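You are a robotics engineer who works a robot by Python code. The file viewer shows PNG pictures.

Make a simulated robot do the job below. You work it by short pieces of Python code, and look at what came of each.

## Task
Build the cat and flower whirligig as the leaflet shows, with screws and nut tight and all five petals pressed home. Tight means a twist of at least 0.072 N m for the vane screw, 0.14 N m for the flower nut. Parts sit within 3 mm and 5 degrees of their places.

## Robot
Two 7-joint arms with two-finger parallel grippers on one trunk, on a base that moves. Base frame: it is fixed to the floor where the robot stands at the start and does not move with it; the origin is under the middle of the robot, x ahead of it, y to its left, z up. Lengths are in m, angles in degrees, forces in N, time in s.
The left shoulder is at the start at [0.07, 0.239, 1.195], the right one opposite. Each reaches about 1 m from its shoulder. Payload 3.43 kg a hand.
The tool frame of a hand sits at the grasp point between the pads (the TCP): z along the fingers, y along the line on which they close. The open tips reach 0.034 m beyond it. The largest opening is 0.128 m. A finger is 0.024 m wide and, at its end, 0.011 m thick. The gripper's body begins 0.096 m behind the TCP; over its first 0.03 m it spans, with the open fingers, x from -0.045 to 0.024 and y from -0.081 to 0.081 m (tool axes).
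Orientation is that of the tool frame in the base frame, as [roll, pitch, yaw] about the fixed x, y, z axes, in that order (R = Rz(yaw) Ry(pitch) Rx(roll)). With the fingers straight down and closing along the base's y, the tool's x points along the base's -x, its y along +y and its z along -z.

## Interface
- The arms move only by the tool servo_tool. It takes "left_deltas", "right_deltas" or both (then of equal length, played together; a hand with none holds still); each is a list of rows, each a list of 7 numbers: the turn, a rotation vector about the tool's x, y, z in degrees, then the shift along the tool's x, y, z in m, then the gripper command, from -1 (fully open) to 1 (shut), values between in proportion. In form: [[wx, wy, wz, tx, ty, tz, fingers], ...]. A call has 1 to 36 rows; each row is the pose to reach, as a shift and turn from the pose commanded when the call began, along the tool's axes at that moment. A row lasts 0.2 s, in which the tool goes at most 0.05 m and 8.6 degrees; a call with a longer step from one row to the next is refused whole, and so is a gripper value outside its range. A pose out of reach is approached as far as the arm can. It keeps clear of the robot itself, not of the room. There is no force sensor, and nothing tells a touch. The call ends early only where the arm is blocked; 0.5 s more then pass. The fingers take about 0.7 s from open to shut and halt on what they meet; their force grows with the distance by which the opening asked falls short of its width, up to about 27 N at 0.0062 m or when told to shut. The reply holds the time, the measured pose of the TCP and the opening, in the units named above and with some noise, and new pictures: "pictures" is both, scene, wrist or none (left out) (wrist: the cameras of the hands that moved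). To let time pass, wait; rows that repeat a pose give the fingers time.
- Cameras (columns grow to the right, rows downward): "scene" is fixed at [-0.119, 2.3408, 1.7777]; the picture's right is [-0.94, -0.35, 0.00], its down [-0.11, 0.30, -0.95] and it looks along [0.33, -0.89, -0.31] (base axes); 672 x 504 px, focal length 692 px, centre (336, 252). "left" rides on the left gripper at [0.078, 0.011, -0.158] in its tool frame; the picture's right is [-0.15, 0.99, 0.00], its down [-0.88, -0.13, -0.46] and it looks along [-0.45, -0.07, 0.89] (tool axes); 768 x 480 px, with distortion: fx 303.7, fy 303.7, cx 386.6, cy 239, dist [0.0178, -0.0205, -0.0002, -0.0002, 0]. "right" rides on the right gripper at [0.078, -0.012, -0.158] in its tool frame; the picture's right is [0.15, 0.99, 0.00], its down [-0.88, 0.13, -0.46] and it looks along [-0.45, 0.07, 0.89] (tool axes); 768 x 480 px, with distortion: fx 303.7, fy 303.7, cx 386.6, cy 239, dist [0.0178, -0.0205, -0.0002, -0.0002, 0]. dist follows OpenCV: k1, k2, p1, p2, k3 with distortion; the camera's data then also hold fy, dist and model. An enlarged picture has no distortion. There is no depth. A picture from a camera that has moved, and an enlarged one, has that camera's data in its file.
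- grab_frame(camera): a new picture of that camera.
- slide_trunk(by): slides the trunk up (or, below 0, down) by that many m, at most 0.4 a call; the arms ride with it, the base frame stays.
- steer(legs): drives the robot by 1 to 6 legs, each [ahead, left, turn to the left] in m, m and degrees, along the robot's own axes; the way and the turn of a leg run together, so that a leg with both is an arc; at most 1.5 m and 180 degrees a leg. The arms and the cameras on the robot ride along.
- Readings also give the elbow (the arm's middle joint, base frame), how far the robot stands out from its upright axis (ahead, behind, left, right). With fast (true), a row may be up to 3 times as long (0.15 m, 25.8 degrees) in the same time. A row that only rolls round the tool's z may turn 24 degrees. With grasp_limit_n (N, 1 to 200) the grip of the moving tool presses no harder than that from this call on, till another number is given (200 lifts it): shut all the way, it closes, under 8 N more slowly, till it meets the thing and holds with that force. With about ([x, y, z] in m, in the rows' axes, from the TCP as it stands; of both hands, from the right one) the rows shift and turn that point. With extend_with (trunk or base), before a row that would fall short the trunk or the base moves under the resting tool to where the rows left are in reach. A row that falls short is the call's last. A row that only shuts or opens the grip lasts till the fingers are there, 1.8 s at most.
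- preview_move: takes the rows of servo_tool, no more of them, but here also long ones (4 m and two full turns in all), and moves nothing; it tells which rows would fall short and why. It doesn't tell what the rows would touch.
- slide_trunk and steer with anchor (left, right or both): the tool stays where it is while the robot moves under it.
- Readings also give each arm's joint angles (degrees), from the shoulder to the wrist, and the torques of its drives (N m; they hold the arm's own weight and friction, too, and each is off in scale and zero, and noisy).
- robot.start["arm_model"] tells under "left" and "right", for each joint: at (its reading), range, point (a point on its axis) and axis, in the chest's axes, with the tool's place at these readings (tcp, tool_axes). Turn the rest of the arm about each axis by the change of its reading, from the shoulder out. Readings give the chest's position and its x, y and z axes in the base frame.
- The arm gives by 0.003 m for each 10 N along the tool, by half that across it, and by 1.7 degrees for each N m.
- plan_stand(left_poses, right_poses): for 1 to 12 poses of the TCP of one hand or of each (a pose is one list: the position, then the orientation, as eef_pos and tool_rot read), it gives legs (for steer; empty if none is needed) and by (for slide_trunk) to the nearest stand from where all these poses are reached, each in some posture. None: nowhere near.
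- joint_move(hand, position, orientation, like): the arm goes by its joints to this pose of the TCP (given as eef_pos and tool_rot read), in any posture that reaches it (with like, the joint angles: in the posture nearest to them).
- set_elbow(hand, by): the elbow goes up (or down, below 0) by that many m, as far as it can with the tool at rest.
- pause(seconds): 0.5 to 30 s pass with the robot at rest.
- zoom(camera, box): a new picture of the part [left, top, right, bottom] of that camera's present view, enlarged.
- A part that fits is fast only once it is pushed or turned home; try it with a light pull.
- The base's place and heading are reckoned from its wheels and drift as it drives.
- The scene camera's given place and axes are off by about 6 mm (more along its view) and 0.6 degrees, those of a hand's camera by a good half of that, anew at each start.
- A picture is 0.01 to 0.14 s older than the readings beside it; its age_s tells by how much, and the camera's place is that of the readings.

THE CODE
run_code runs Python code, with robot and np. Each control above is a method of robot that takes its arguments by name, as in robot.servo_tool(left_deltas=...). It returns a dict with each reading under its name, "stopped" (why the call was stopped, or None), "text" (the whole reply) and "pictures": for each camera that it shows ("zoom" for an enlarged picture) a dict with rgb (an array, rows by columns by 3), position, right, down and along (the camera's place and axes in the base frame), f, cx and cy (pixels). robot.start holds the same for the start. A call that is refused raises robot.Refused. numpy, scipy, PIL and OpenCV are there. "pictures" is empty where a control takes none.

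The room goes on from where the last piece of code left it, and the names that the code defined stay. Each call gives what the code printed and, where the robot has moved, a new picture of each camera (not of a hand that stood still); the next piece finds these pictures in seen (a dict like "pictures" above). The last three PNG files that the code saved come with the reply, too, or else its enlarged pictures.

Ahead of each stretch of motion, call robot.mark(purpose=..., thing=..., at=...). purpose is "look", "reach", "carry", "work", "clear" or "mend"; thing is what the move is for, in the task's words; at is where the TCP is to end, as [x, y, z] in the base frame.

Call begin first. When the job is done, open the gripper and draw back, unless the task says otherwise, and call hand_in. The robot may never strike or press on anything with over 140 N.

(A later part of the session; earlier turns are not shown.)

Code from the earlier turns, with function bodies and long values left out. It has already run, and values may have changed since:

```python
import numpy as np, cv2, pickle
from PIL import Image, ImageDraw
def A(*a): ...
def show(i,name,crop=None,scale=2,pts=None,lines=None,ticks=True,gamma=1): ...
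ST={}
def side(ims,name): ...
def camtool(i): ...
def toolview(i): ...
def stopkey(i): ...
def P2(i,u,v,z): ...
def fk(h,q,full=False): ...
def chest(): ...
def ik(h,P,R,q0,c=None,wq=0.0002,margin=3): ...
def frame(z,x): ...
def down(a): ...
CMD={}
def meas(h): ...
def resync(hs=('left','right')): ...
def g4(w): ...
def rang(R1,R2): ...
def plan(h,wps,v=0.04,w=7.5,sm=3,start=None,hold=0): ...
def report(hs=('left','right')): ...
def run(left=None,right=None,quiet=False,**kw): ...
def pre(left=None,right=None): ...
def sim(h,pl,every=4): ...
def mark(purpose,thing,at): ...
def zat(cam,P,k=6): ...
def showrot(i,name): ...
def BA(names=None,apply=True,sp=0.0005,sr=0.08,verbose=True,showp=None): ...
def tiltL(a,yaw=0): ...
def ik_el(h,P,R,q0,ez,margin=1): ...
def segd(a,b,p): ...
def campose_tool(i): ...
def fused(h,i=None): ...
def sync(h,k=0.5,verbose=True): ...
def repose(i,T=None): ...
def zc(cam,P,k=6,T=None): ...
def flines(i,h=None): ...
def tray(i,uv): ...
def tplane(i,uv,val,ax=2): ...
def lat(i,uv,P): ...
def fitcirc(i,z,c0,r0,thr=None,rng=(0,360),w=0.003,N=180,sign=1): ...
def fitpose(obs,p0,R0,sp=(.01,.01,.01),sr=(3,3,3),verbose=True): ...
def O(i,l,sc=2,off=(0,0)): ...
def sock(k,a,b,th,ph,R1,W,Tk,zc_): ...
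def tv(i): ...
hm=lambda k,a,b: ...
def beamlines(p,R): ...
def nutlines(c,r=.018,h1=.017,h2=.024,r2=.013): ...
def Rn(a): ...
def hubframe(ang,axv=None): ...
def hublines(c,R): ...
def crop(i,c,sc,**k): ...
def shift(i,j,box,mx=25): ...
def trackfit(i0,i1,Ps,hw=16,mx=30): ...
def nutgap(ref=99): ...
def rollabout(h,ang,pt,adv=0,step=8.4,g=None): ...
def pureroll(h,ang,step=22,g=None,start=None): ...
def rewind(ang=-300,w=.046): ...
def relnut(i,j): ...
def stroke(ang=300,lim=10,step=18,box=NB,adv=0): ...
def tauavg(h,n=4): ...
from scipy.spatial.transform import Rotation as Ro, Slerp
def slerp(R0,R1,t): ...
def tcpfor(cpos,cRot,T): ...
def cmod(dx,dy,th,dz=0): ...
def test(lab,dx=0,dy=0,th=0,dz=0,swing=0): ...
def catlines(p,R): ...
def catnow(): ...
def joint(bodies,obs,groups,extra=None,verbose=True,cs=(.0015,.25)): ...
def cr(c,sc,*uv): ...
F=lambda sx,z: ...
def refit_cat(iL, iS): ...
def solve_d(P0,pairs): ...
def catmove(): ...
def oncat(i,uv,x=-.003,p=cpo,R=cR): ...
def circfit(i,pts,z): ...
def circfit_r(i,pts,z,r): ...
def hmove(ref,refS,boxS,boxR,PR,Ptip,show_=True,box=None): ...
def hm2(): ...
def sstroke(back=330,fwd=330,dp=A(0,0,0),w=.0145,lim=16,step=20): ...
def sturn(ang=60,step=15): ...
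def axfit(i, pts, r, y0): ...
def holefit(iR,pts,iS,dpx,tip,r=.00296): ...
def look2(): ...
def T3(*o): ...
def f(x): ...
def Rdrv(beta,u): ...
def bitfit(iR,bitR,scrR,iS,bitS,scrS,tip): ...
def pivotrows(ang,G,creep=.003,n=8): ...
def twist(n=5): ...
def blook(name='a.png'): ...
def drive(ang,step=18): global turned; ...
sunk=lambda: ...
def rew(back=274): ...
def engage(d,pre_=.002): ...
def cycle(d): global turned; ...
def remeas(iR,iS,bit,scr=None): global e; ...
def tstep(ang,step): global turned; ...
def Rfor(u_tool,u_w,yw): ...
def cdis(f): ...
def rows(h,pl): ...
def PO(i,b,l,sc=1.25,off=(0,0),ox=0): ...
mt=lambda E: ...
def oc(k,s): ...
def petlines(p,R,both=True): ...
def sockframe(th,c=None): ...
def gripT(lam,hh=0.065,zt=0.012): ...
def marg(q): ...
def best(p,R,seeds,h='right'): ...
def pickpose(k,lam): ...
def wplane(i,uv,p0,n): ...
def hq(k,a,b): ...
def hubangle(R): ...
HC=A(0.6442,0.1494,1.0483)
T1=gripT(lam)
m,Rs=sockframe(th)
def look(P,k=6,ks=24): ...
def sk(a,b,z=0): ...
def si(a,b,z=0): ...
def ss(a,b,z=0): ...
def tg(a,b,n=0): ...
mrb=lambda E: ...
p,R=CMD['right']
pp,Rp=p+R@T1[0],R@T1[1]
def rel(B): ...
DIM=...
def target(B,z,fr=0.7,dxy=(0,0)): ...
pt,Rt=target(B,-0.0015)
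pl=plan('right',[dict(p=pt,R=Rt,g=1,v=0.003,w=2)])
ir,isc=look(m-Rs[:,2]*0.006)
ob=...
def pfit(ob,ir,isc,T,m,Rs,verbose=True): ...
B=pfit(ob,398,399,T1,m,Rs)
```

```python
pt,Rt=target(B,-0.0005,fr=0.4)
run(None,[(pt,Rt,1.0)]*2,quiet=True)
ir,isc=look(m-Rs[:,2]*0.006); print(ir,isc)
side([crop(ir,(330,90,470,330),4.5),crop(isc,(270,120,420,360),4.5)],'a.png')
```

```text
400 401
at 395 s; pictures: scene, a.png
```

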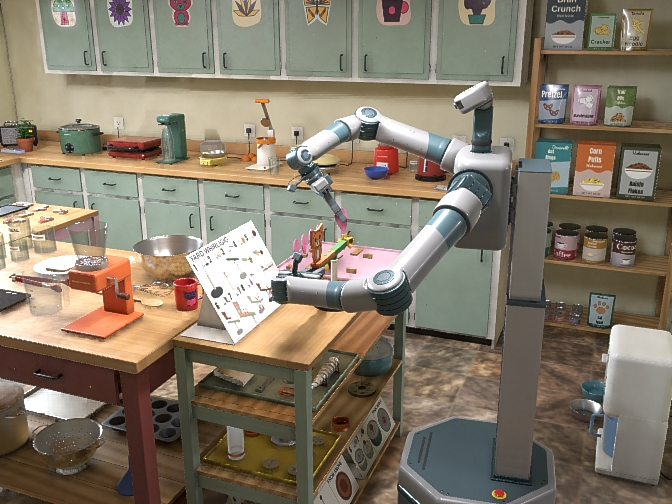

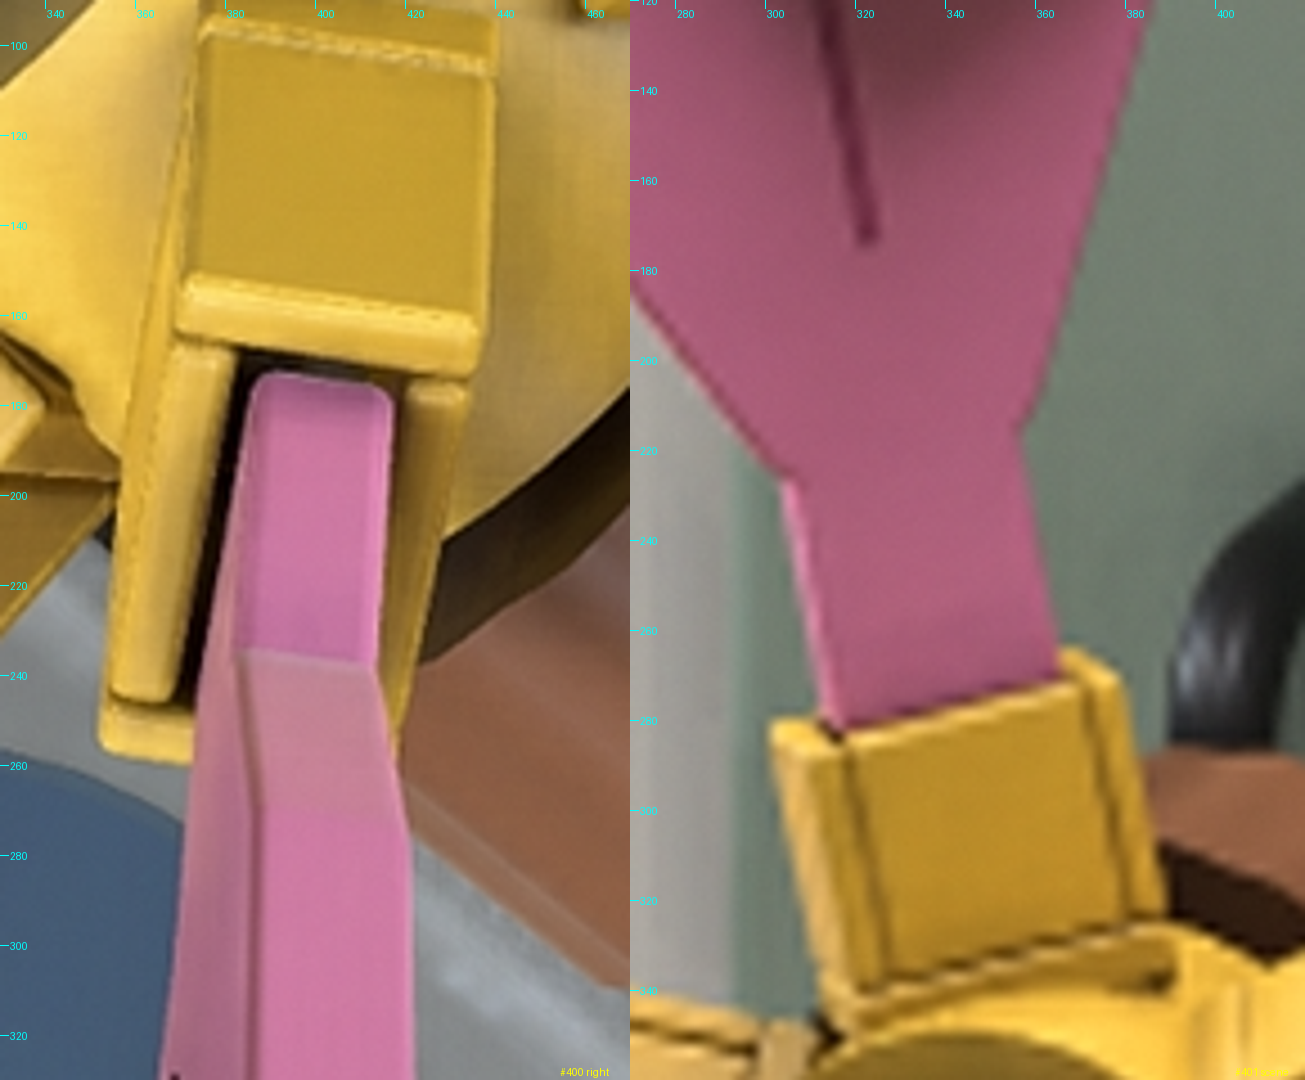

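```python
p,R=CMD['right']; zs=B['s'][1][:,2]; pr=p.copy()   # tang 0.5 mm over the rim here
mark('work','first petal',p+zs*0.015)
run(None,[(p+zs*d,R,1.0) for d in(0.001,0.0025,0.0045,0.0065)],quiet=True)
ir,isc=look(m-Rs[:,2]*0.006); print(ir,isc, shift(401,isc,(300,280,400,350)), shift(401,isc,(300,150,345,190),mx=40))
side([crop(ir,(330,90,470,330),4),crop(isc,(270,120,420,360),4)],'a.png')
```

```text
402 403 (array([ 0.1962, -0.2885]), 0.98) (array([ 5.1938, 26.6641]), 0.99)
at 397 s; pictures: scene, right, a.png
```

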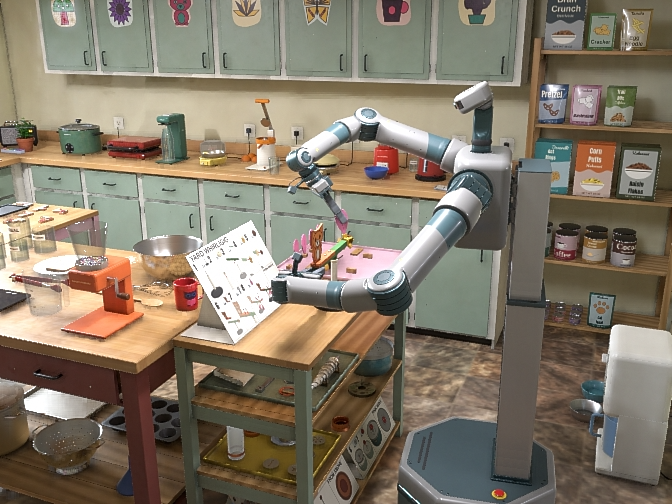

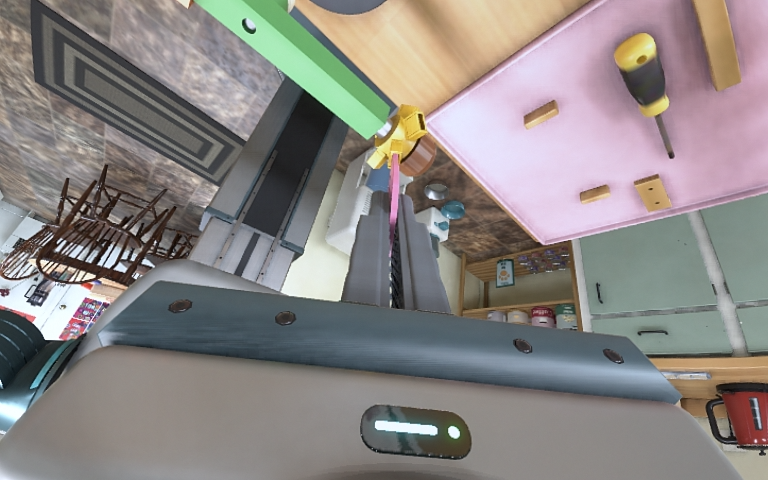

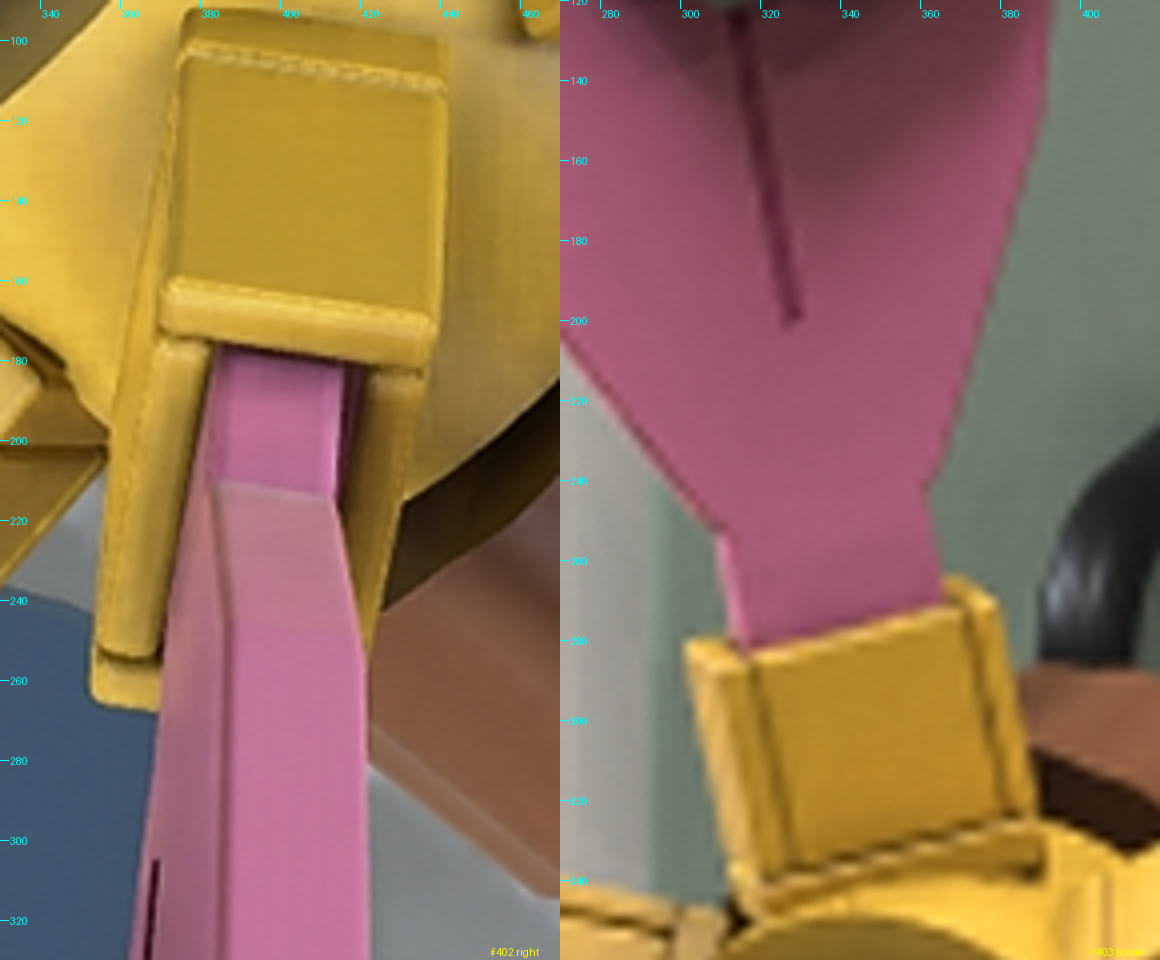

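```python
tq0=A(ST['right_joint torques'])
run(None,[(pr+zs*d,R,1.0) for d in(0.0085,0.0105,0.0125,0.014)],quiet=True)
ir,isc=look(m-Rs[:,2]*0.006); 
a=shift(401,isc,(300,285,400,350)); b=shift(401,isc,(300,150,345,190),mx=75); print(ir,isc,a,b,'depth',np.linalg.norm(b[0]-a[0])/4.27-0.5)
print(A(ST['right_joint torques'])-tq0, (meas('right')[0]-CMD['right'][0])@zs)
side([crop(ir,(330,90,470,330),4),crop(isc,(270,150,420,390),4)],'a.png')
```

```text
404 405 (array([1.7473, 2.4195]), 0.96) (array([10.8397, 51.0983]), 0.99) depth 11.097341080889915
[[-1.39 -0.82 -1.28  0.05 -0.3  -0.48  0.11]] -0.0019871073607805228
at 398 s; pictures: scene, right, a.png
```

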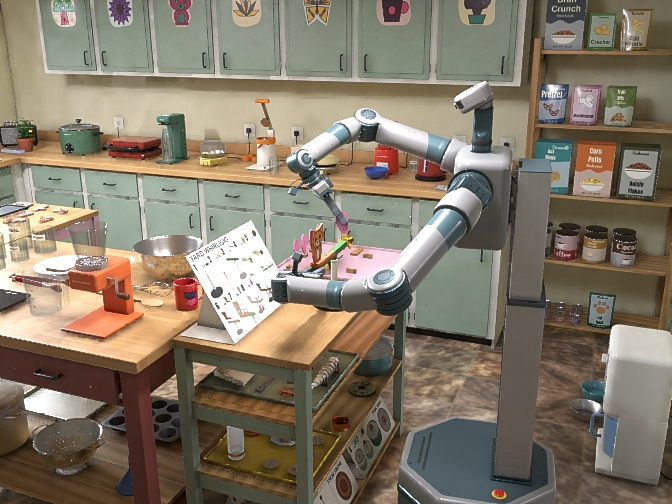

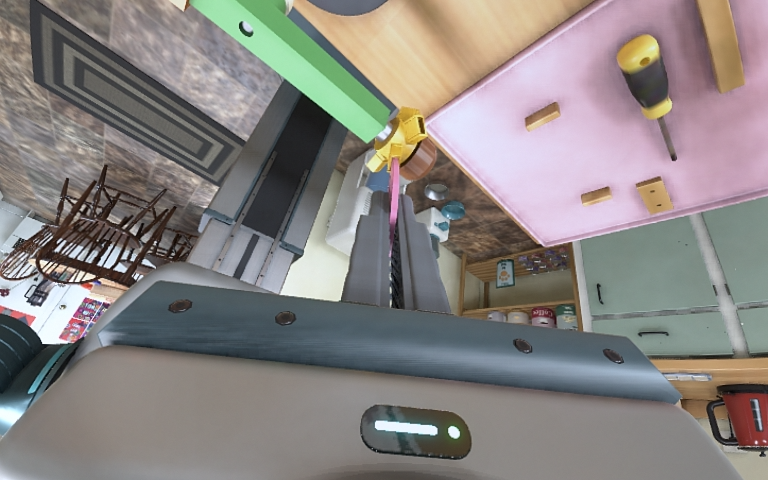

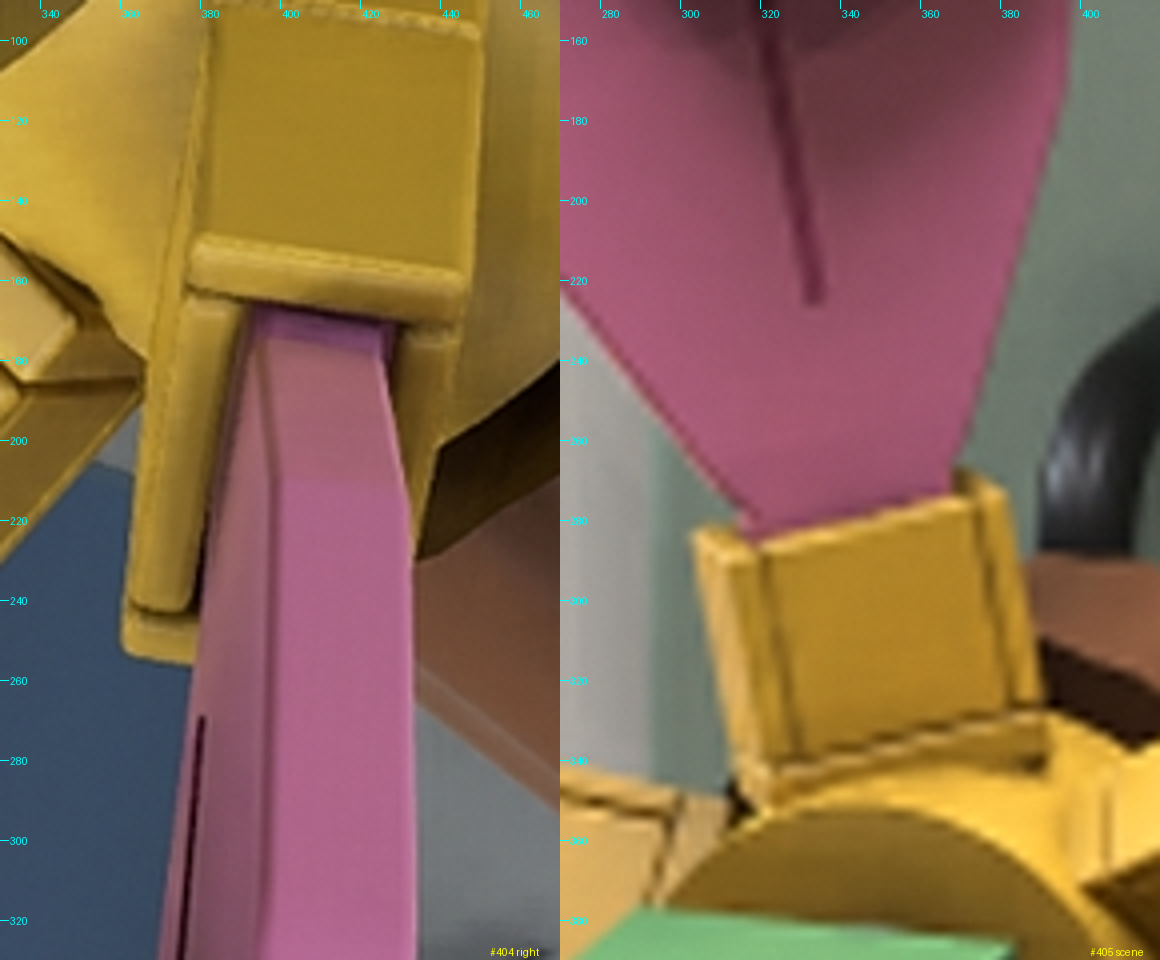

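```python
run(None,[(pr+zs*d,R,1.0) for d in(0.015,0.016,0.017)],quiet=True)
ir,isc=look(m-Rs[:,2]*0.006); 
a=shift(401,isc,(300,285,400,350)); b=shift(401,isc,(300,150,345,190),mx=75); print(ir,isc,a,b,'depth',np.linalg.norm(b[0]-a[0])/4.27-0.5)
print(A(ST['right_joint torques'])-tq0, (meas('right')[0]-CMD['right'][0])@zs)
side([crop(ir,(330,90,470,330),4),crop(isc,(270,150,420,390),4)],'a.png')
```

```text
406 407 (array([2.2091, 3.1676]), 0.96) (array([11.4968, 52.1759]), 0.98) depth 11.181642861664288
[[-4.18 -0.96 -1.69  1.23 -0.6  -1.06 -0.1 ]] -0.004753399924159369
at 398 s; pictures: scene, a.png
```

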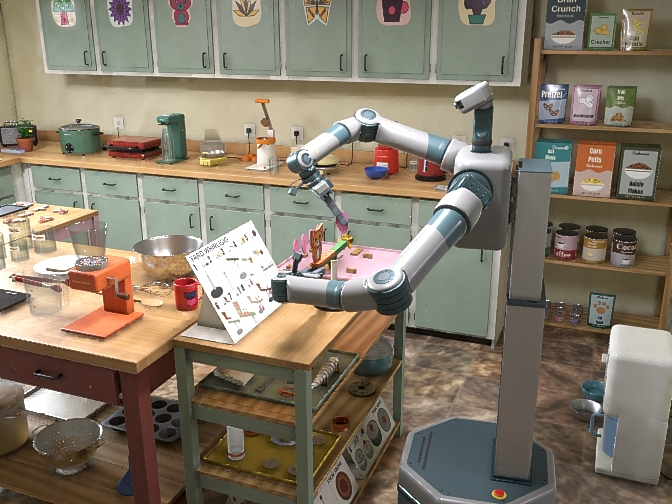

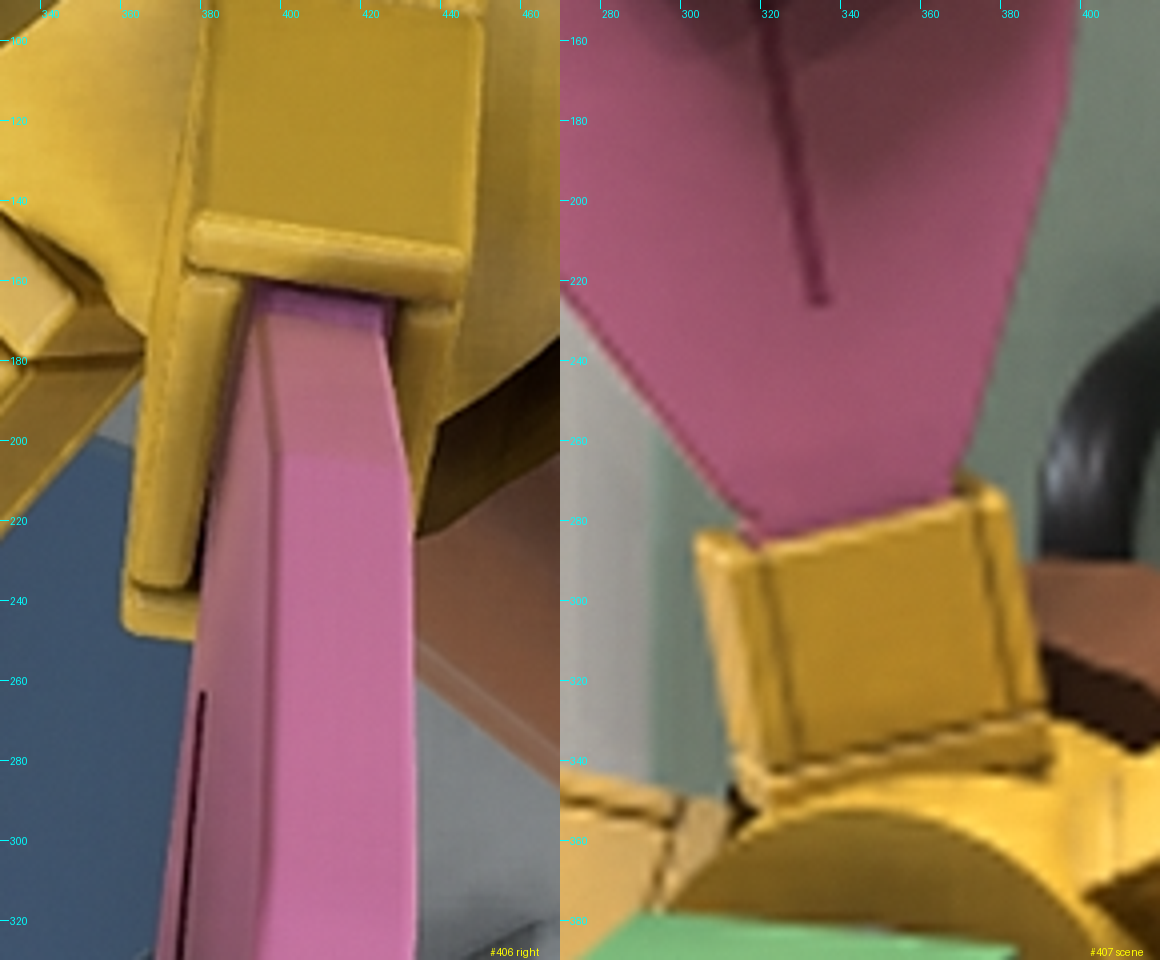

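```python
a1=crop(396,(365,150,440,270),8); a2=crop(407,(295,255,400,360),9); a3=crop(406,(365,140,455,215),8)
im=np.asarray(a1).astype(float); a1=Image.fromarray((255*(im/255)**0.45).astype(np.uint8))
side([a1,a2],'a.png'); a3.save('b.png')
```

```text
at 398 s; pictures: a.png, b.png
```

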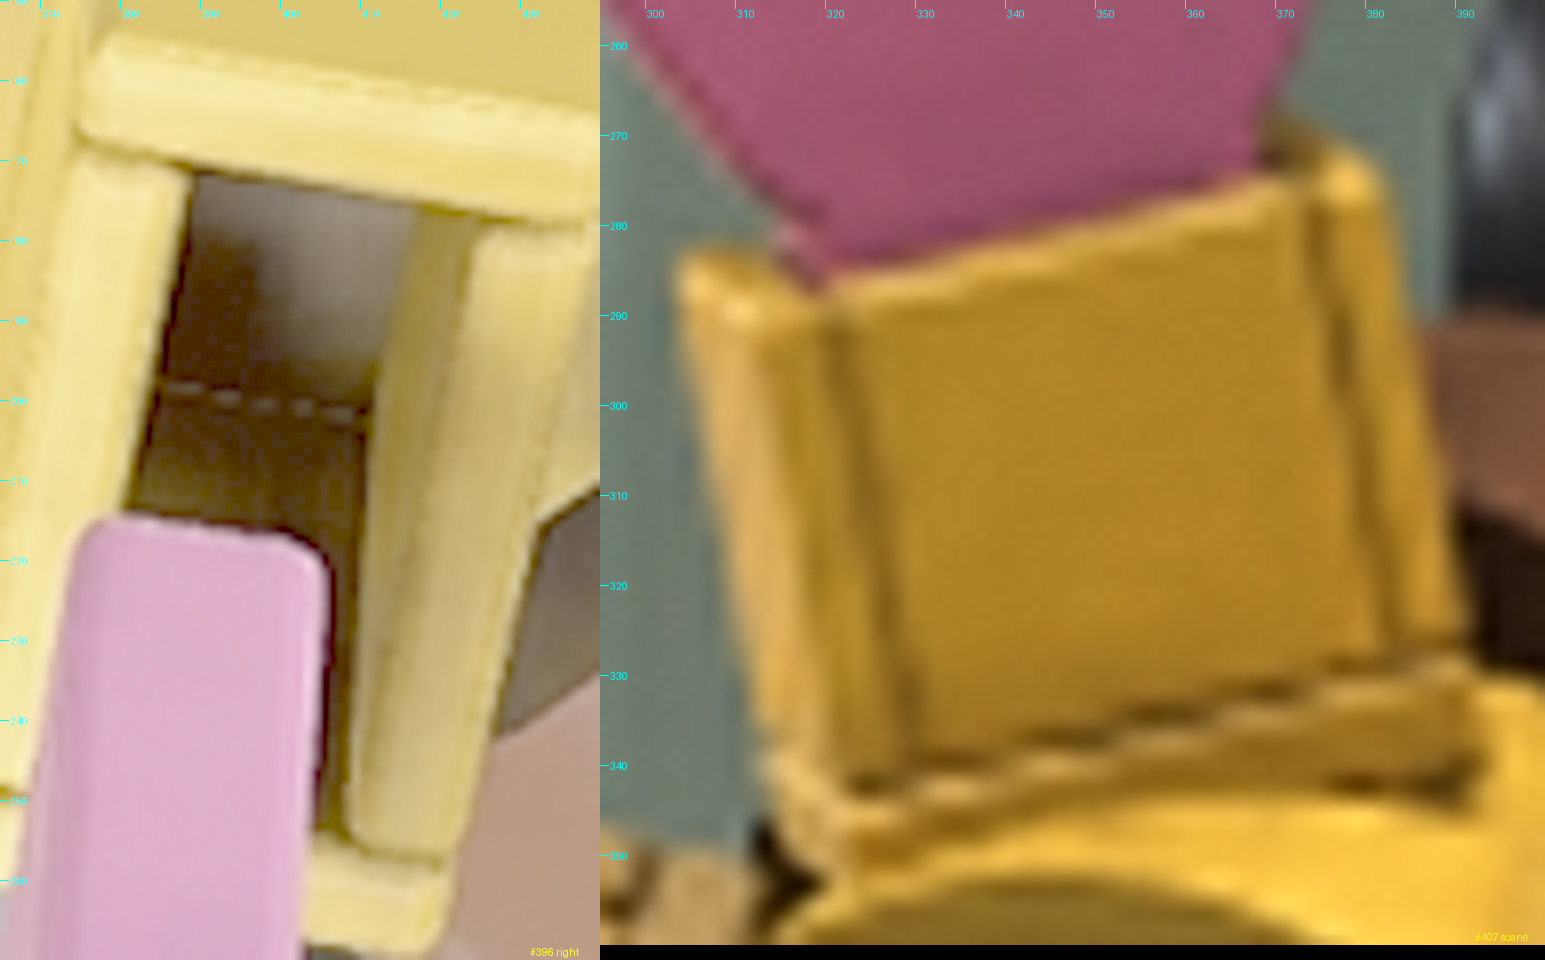

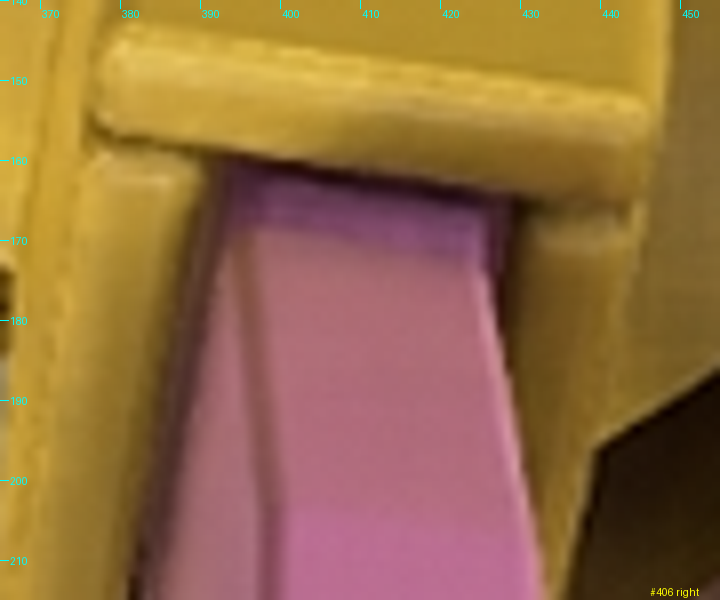

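```python
ob=PO(406,'s',[(92,128,ss(1,-1)),(645,208,ss(1,1)),(110,22,sk(1,-1)),(655,102,sk(1,1))],8,(365,140))+PO(406,'s',[(120,633,sk(-1,-1)),(129,580,ss(-1,-1))],4,(330,90))
ob+=PO(406,'p',[(228,222,tg(1,-1,1)),(478,258,tg(1,1,1))],8,(365,140))
ob+=PO(407,'s',[(675,260,sk(1,1)),(752,328,sk(1,-1)),(1385,175,sk(-1,-1)),(830,312,ss(1,-1)),(1312,195,ss(-1,-1)),(918,770,ss(1,-1,'d')),(1398,655,ss(-1,-1,'d'))],9,(295,255),600)
ob+=PO(407,'p',[(810,215,tg(1,-1,1)),(1258,115,tg(-1,-1,1))],9,(295,255),600)+PO(407,'p',[(819,305,mrb)],4,(270,150),560)
p,R=CMD['right']
B2,G,E=joint({'p':(pr+zs*0.012+R@T1[0],R@T1[1],(.002,)*3,(.7,.7,.7)),'s':(m,Rs,(.002,)*3,(.7,1,1))},ob,{406:'R',407:'S'},DIM); rel(B2)
# floor line seen inside the empty socket
ob0=PO(396,'s',[(209,338,sk(1,-1)),(504,384,sk(1,1)),(118,808,sk(-1,-1)),(405,856,sk(-1,1)),(262,408,si(1,-1)),(430,436,si(1,1)),(356,793,si(-1,1)),(199,395,ss(1,-1)),(495,443,ss(1,1)),(127,752,ss(-1,-1)),(414,800,ss(-1,1)),(229,92,lambda E:A(E['W']/2,-E['Tk']/2,E['d'])),(517,138,lambda E:A(E['W']/2,E['Tk']/2,E['d']))],4.5,(330,80))
ob0+=PO(396,'s',[(370,416,lambda E:A(-E['w']/2,E['t']/2,E['fl']))],8,(365,150))
_=joint({'s':(m,Rs,(.002,)*3,(.7,.7,.7))},ob0,{396:'R'},dict(DIM,fl=(.012,.003),d=(.012,.003)))
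```

```text
p [0.6488 0.1493 1.0646] d mm [-0.05  0.84 -2.38] deg [ 0.17 -0.07  0.15]
s [0.6507 0.1492 1.0754] d mm [ 0.61 -0.33 -1.14] deg [-0.06 -0.89 -0.8 ]
  cam R [ 0.33  0.24 -1.97  0.15 -0.15  0.01]
  cam S [-0.01  0.04 -0.01 -0.   -0.07 -0.04]
  extra {'W': 0.01606, 'Tk': 0.00824, 'w': 0.01219, 't': 0.0048, 'd': 0.01181, 'tw': 0.01152, 'tt': 0.00377, 'tl': 0.01255, 'mr': 0.02343}
  res px [-0.2 -0.4 -0.7  0.  -0.1 -0.6  0.9 -0.   0.2 -0.4  0.   0.7 -0.2  0.3  0.1  0.5 -0.1  0.3  0.6 -0.5  0.2 -0.1  0.4 -0.8 -0.1 -0.3  0.2  0.  -0.2
  0.2 -0.5  0.9 -0.2  0.2 -0.4  0. ]
  rel sd [0.19 0.18 0.32 0.81 0.68 0.75]
tang in socket frame mm [ 0.21 -0.05 10.91] deg [-0.08  0.1  -0.27]
s [0.6509 0.1491 1.0759] d mm [ 0.87 -0.42 -0.58] deg [ 0.1   0.21 -0.59]
  cam R [ 0.49 -0.24 -0.33  0.01 -0.04 -0.04]
  extra {'W': 0.0161, 'Tk': 0.00843, 'w': 0.01223, 't': 0.00481, 'd': 0.01205, 'tw': 0.01135, 'tt': 0.0038, 'tl': 0.0126, 'mr': 0.0235, 'fl': 0.01174}
  res px [-0.1 -0.3  0.7  0.3  0.3  0.2 -0.5 -0.4 -0.2 -0.3  0.  -0.4 -0.6 -0.5 -0.4  0.3 -0.3  0.3  0.6  0.7  0.1  0.1 -0.2 -0.2  0.1  0.2  0.4  0. ]
at 398 s; pictures: none, as the robot has not moved
```

```python
def yplane(i,uv,y):
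    o,d=tray(i,uv); return o+d*(y-o[1])/d[1]
def tdir(i,uv): o,d=tray(i,uv); return d/d[2]
n0=tdir(396,(330+253/4.5,80+894/4.5)); n1=tdir(406,(365+353/8,140+240/8)); print('neck shift in hand (mm at 0.22)',(n1-n0)*220)
def jac(h='right'):
    q=np.array(ST[h+'_joint angles'],float); p0,r0=fk(h,q)[:2]; J=np.zeros((6,7))
    for k in range(7):
        dq=q.copy(); dq[k]+=0.1; p1,r1=fk(h,dq)[:2]; J[:3,k]=(p1-p0)/np.radians(.1); J[3:,k]=Ro.from_matrix(r1@r0.T).as_rotvec()/np.radians(.1)
    cR=np.array(ST['chest axes']).T; J[:3]=cR@J[:3]; J[3:]=cR@J[3:]; return J
J=jac(); p,R=CMD['right']; lever=R@T1[0]
col=J.T@np.r_[zs,np.cross(lever,zs)]; dt=(A(ST['right_joint torques'])-tq0).ravel()
print(np.round(col,3),dt,'F',col@dt/(col@col))
print('left',ST['left_joint torques'])
iB=zc('scene',A(0.645,0.27,0.96),6); side([show(iB,None,scale=1.3),show(365,None,scale=1.3)],'a.png')
```

```text
neck shift in hand (mm at 0.22) [ 0.0907 -0.0872  0.    ]
[-0.468 -0.116 -0.232  0.138 -0.054 -0.087  0.   ] [-4.18 -0.96 -1.69  1.23 -0.6  -1.06 -0.1 ] F 8.716590074366957
left [14.42, 10.67, 5.94, 3.51, 0.6, -0.04, 0.37]
at 398 s; pictures: a.png
```

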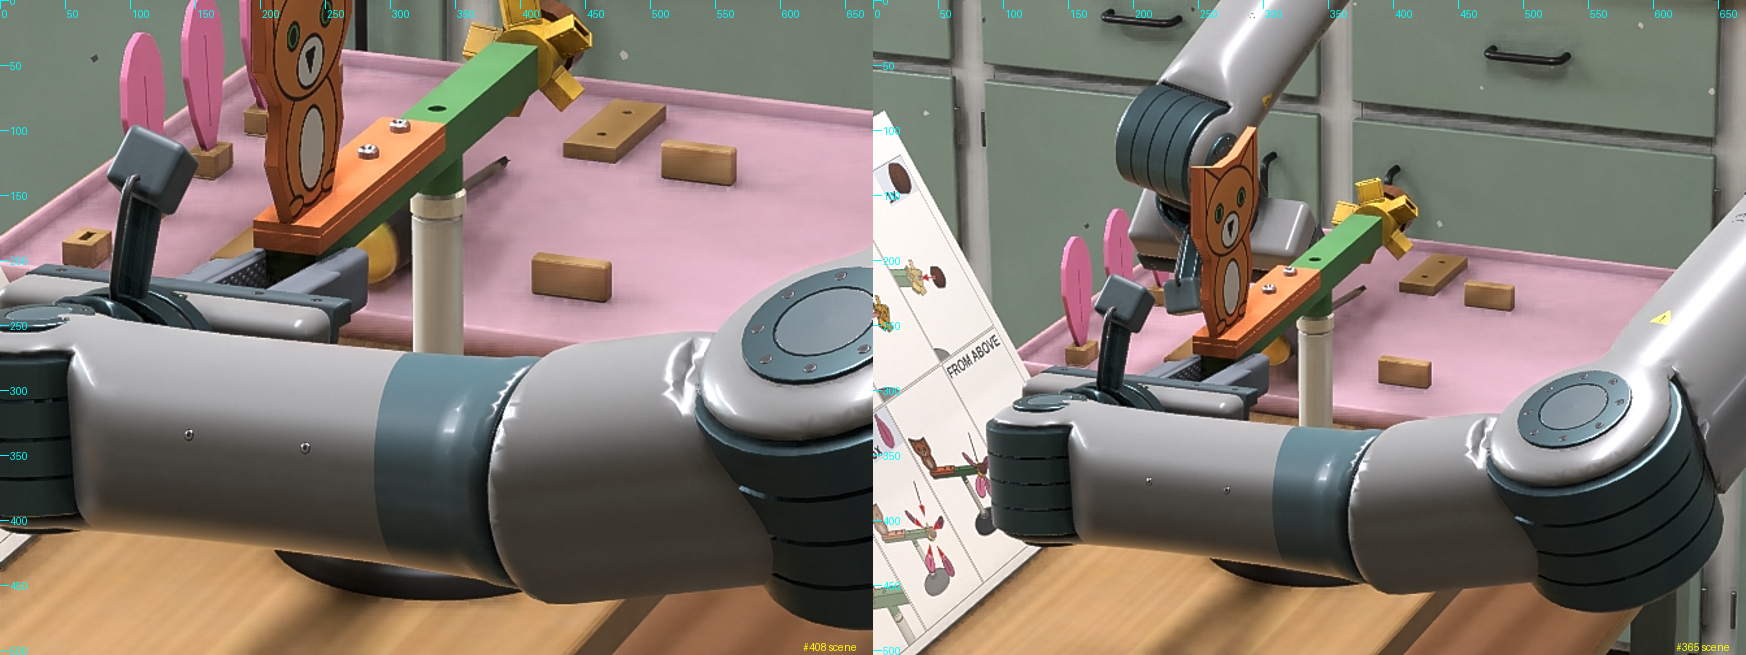

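```python
def pressinfo():
    global ir,isc
    ir,isc=look(m-Rs[:,2]*0.006)
    a=shift(401,isc,(300,285,400,350)); b=shift(401,isc,(300,150,345,190),mx=75); print(ir,isc,a,b,'depth',np.linalg.norm(b[0]-a[0])/4.27-0.5)
    dt=(A(ST['right_joint torques'])-tq0).ravel(); print('F',col@dt/(col@col),np.round(dt,2),'lag',(meas('right')[0]-CMD['right'][0])@zs)
run(None,[(pr+zs*d,R,1.0) for d in(0.018,0.019,0.020)],quiet=True)
pressinfo()
side([crop(ir,(330,90,470,330),4),crop(isc,(270,150,420,390),4)],'a.png')
```

```text
409 410 (array([3.685 , 7.6009]), 0.95) (array([13.466 , 56.5338]), 0.99) depth 11.186379506818662
F 16.011698369700287 [-7.64 -2.91 -2.95  1.89 -0.71 -1.86  0.04] lag -0.006188740770194085
at 399 s; pictures: scene, a.png
```

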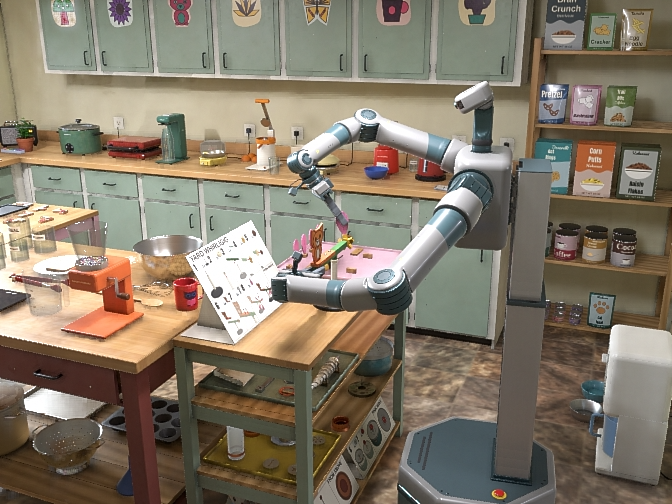

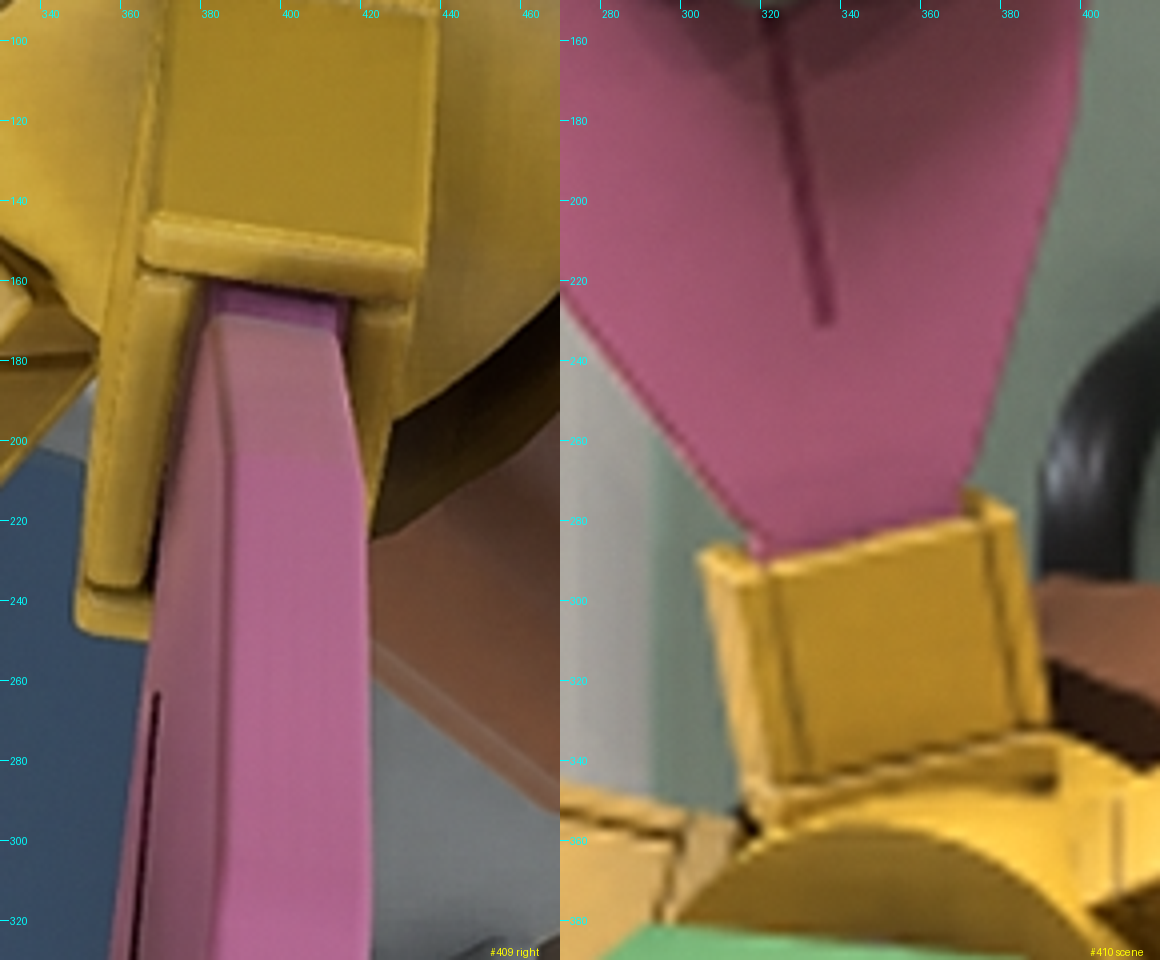

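```python
run(None,[(pr+zs*d,R,1.0) for d in(0.018,0.015,0.012,0.010,0.0085)],quiet=True)
pressinfo()
side([crop(ir,(330,90,470,330),4),crop(isc,(270,150,420,390),4)],'a.png')
```

```text
411 412 (array([ -0.8998, -10.7464]), 0.95) (array([ 8.3192, 37.8043]), 0.99) depth 11.073339671837116
F -4.852041502812733 [ 2.59 -0.24  0.75 -0.98  0.02  0.44  0.02] lag 0.000596424659066634
at 401 s; pictures: scene, right, a.png
```

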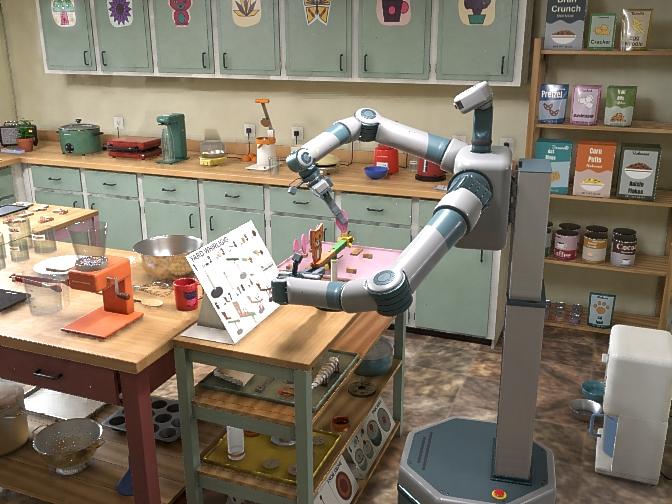

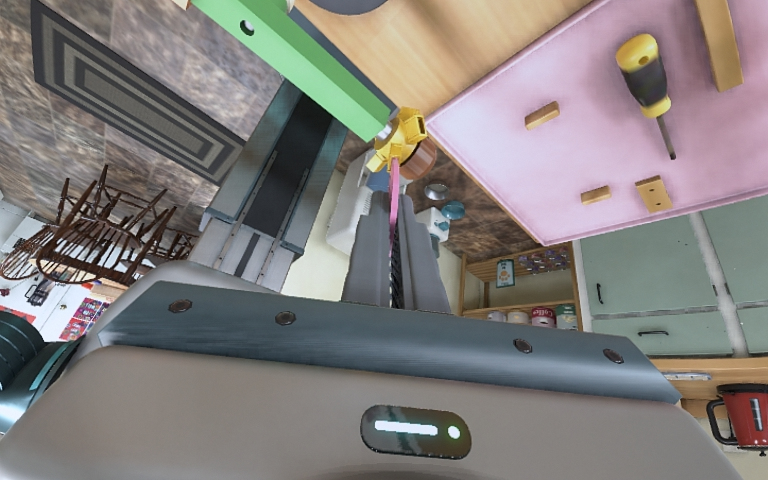

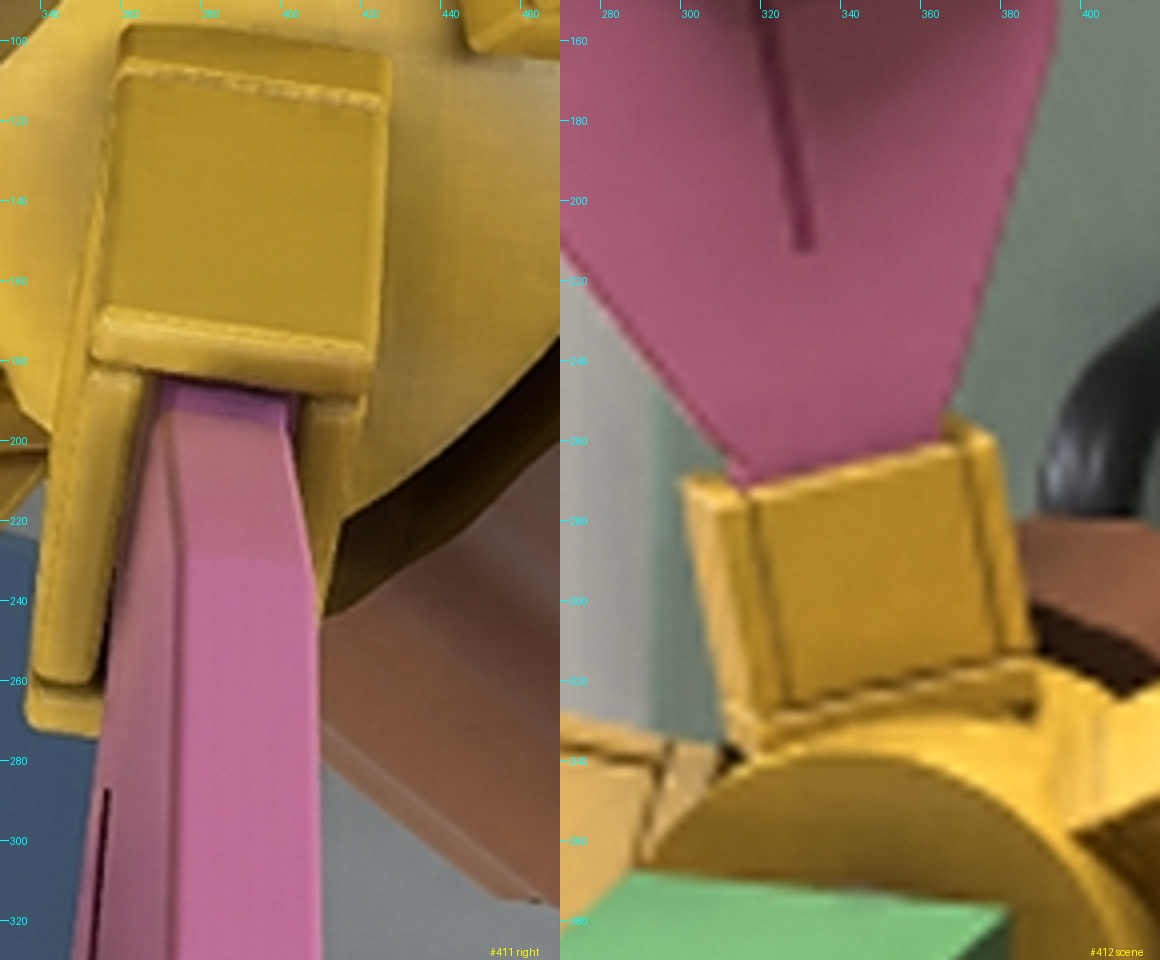

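```python
p,R=CMD['right']; pn0=pr+zs*0.0117; go=g4(0.026)
plA=[(pr+zs*0.0102,R,1.0),(pn0,R,1.0),(pn0,R,1.0),(pn0,R,go)]
plA+=plan('right',[dict(p=pn0-R[:,2]*0.035-zs*0.03,R=R,g=go,v=0.03)],start=(pn0,R,go))
def toPick(k,lam,start,gp=g4(0.024),off=A(0,0,0)):
    pk,Rk=pickpose(k,lam); pk=pk+off; p1,R1,g1=start
    pa=pk-Rk[:,2]*0.085
    pl=plan('right',[dict(p=0.5*(p1+pa)+A(0,-0.015,0.035),R=slerp(R1,Rk,0.55),g=gp),dict(p=pa,R=Rk,g=gp),dict(p=pk-Rk[:,2]*0.05,R=Rk,g=gp,v=0.02),dict(p=pk-Rk[:,2]*0.012,R=Rk,g=gp,v=0.015)],start=start)
    return pl,pk,Rk
plB,pk,Rk=toPick(2,25,plA[-1],off=A(-0.0005,0,0))
sim('right',plA+plB,2); pre(None,plA+plB)
```

```text
0 [0.667 0.152 1.142] [ 109.    6. -115.   77.  -42.   99.   32.] 0.000 0.0 [ 0.65 -0.09  1.42]
2 [0.667 0.152 1.141] [ 109.    6. -115.   78.  -42.   98.   32.] 0.000 0.0 [ 0.65 -0.09  1.42]
4 [0.668 0.152 1.144] [ 109.    6. -115.   77.  -41.   99.   32.] 0.000 0.0 [ 0.65 -0.08  1.42]
6 [0.679 0.156 1.171] [ 111.    5. -114.   73.  -40.  102.   30.] 0.000 0.0 [ 0.64 -0.08  1.43]
8 [0.689 0.16  1.195] [ 112.    4. -114.   69.  -40.  106.   29.] 0.000 0.0 [ 0.64 -0.07  1.44]
10 [0.696 0.156 1.197] [ 112.    4. -114.   68.  -40.  107.   27.] 0.000 0.0 [ 0.64 -0.07  1.44]
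12 [0.731 0.123 1.181] [ 111.    5. -115.   66.  -48.  108.   15.] 0.000 0.0 [ 0.64 -0.08  1.43]
14 [0.784 0.075 1.157] [ 109.    7. -117.   64.  -59.  107.   -3.] 0.000 0.0 [ 0.65 -0.09  1.42]
16 [0.836 0.033 1.118] [ 106.    9. -119.   61.  -68.  103.  -19.] 0.000 0.0 [ 0.65 -0.11  1.4 ]
18 [0.884 0.001 1.07 ] [ 102.    9. -122.   57.  -75.   96.  -32.] 0.000 0.0 [ 0.66 -0.11  1.37]
20 [ 0.921 -0.027  1.024] [  98.   10. -123.   52.  -80.   89.  -43.] 0.000 0.0 [ 0.67 -0.12  1.33]
22 [ 0.929 -0.045  0.99 ] [  95.   11. -124.   51.  -82.   86.  -45.] 0.000 0.0 [ 0.67 -0.12  1.31]
24 [ 0.929 -0.057  0.965] [  93.   12. -125.   50.  -83.   84.  -45.] 0.000 0.0 [ 0.67 -0.13  1.3 ]
26 [ 0.929 -0.06   0.956] [  93.   12. -125.   50.  -83.   83.  -45.] 0.000 0.0 [ 0.67 -0.13  1.29]
27 rows: every row is in reach
at 401 s; pictures: scene
```

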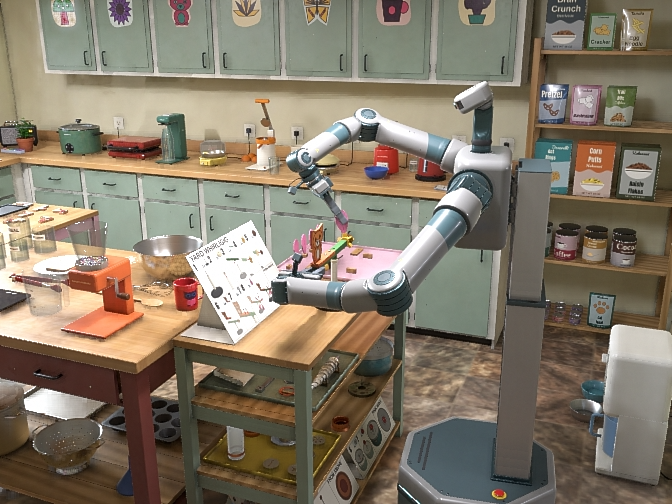

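```python
mark('clear','first petal',plA[-1][0]); run(None,plA,quiet=True)
i1=zc('scene',HC,6); i2=zc('right',HC,2); print(ST['t'])
side([show(i1,None,scale=1.3),show(i2,None,scale=1.3)],'a.png')
```

```text
403.1
at 403 s; pictures: scene, right, a.png
```

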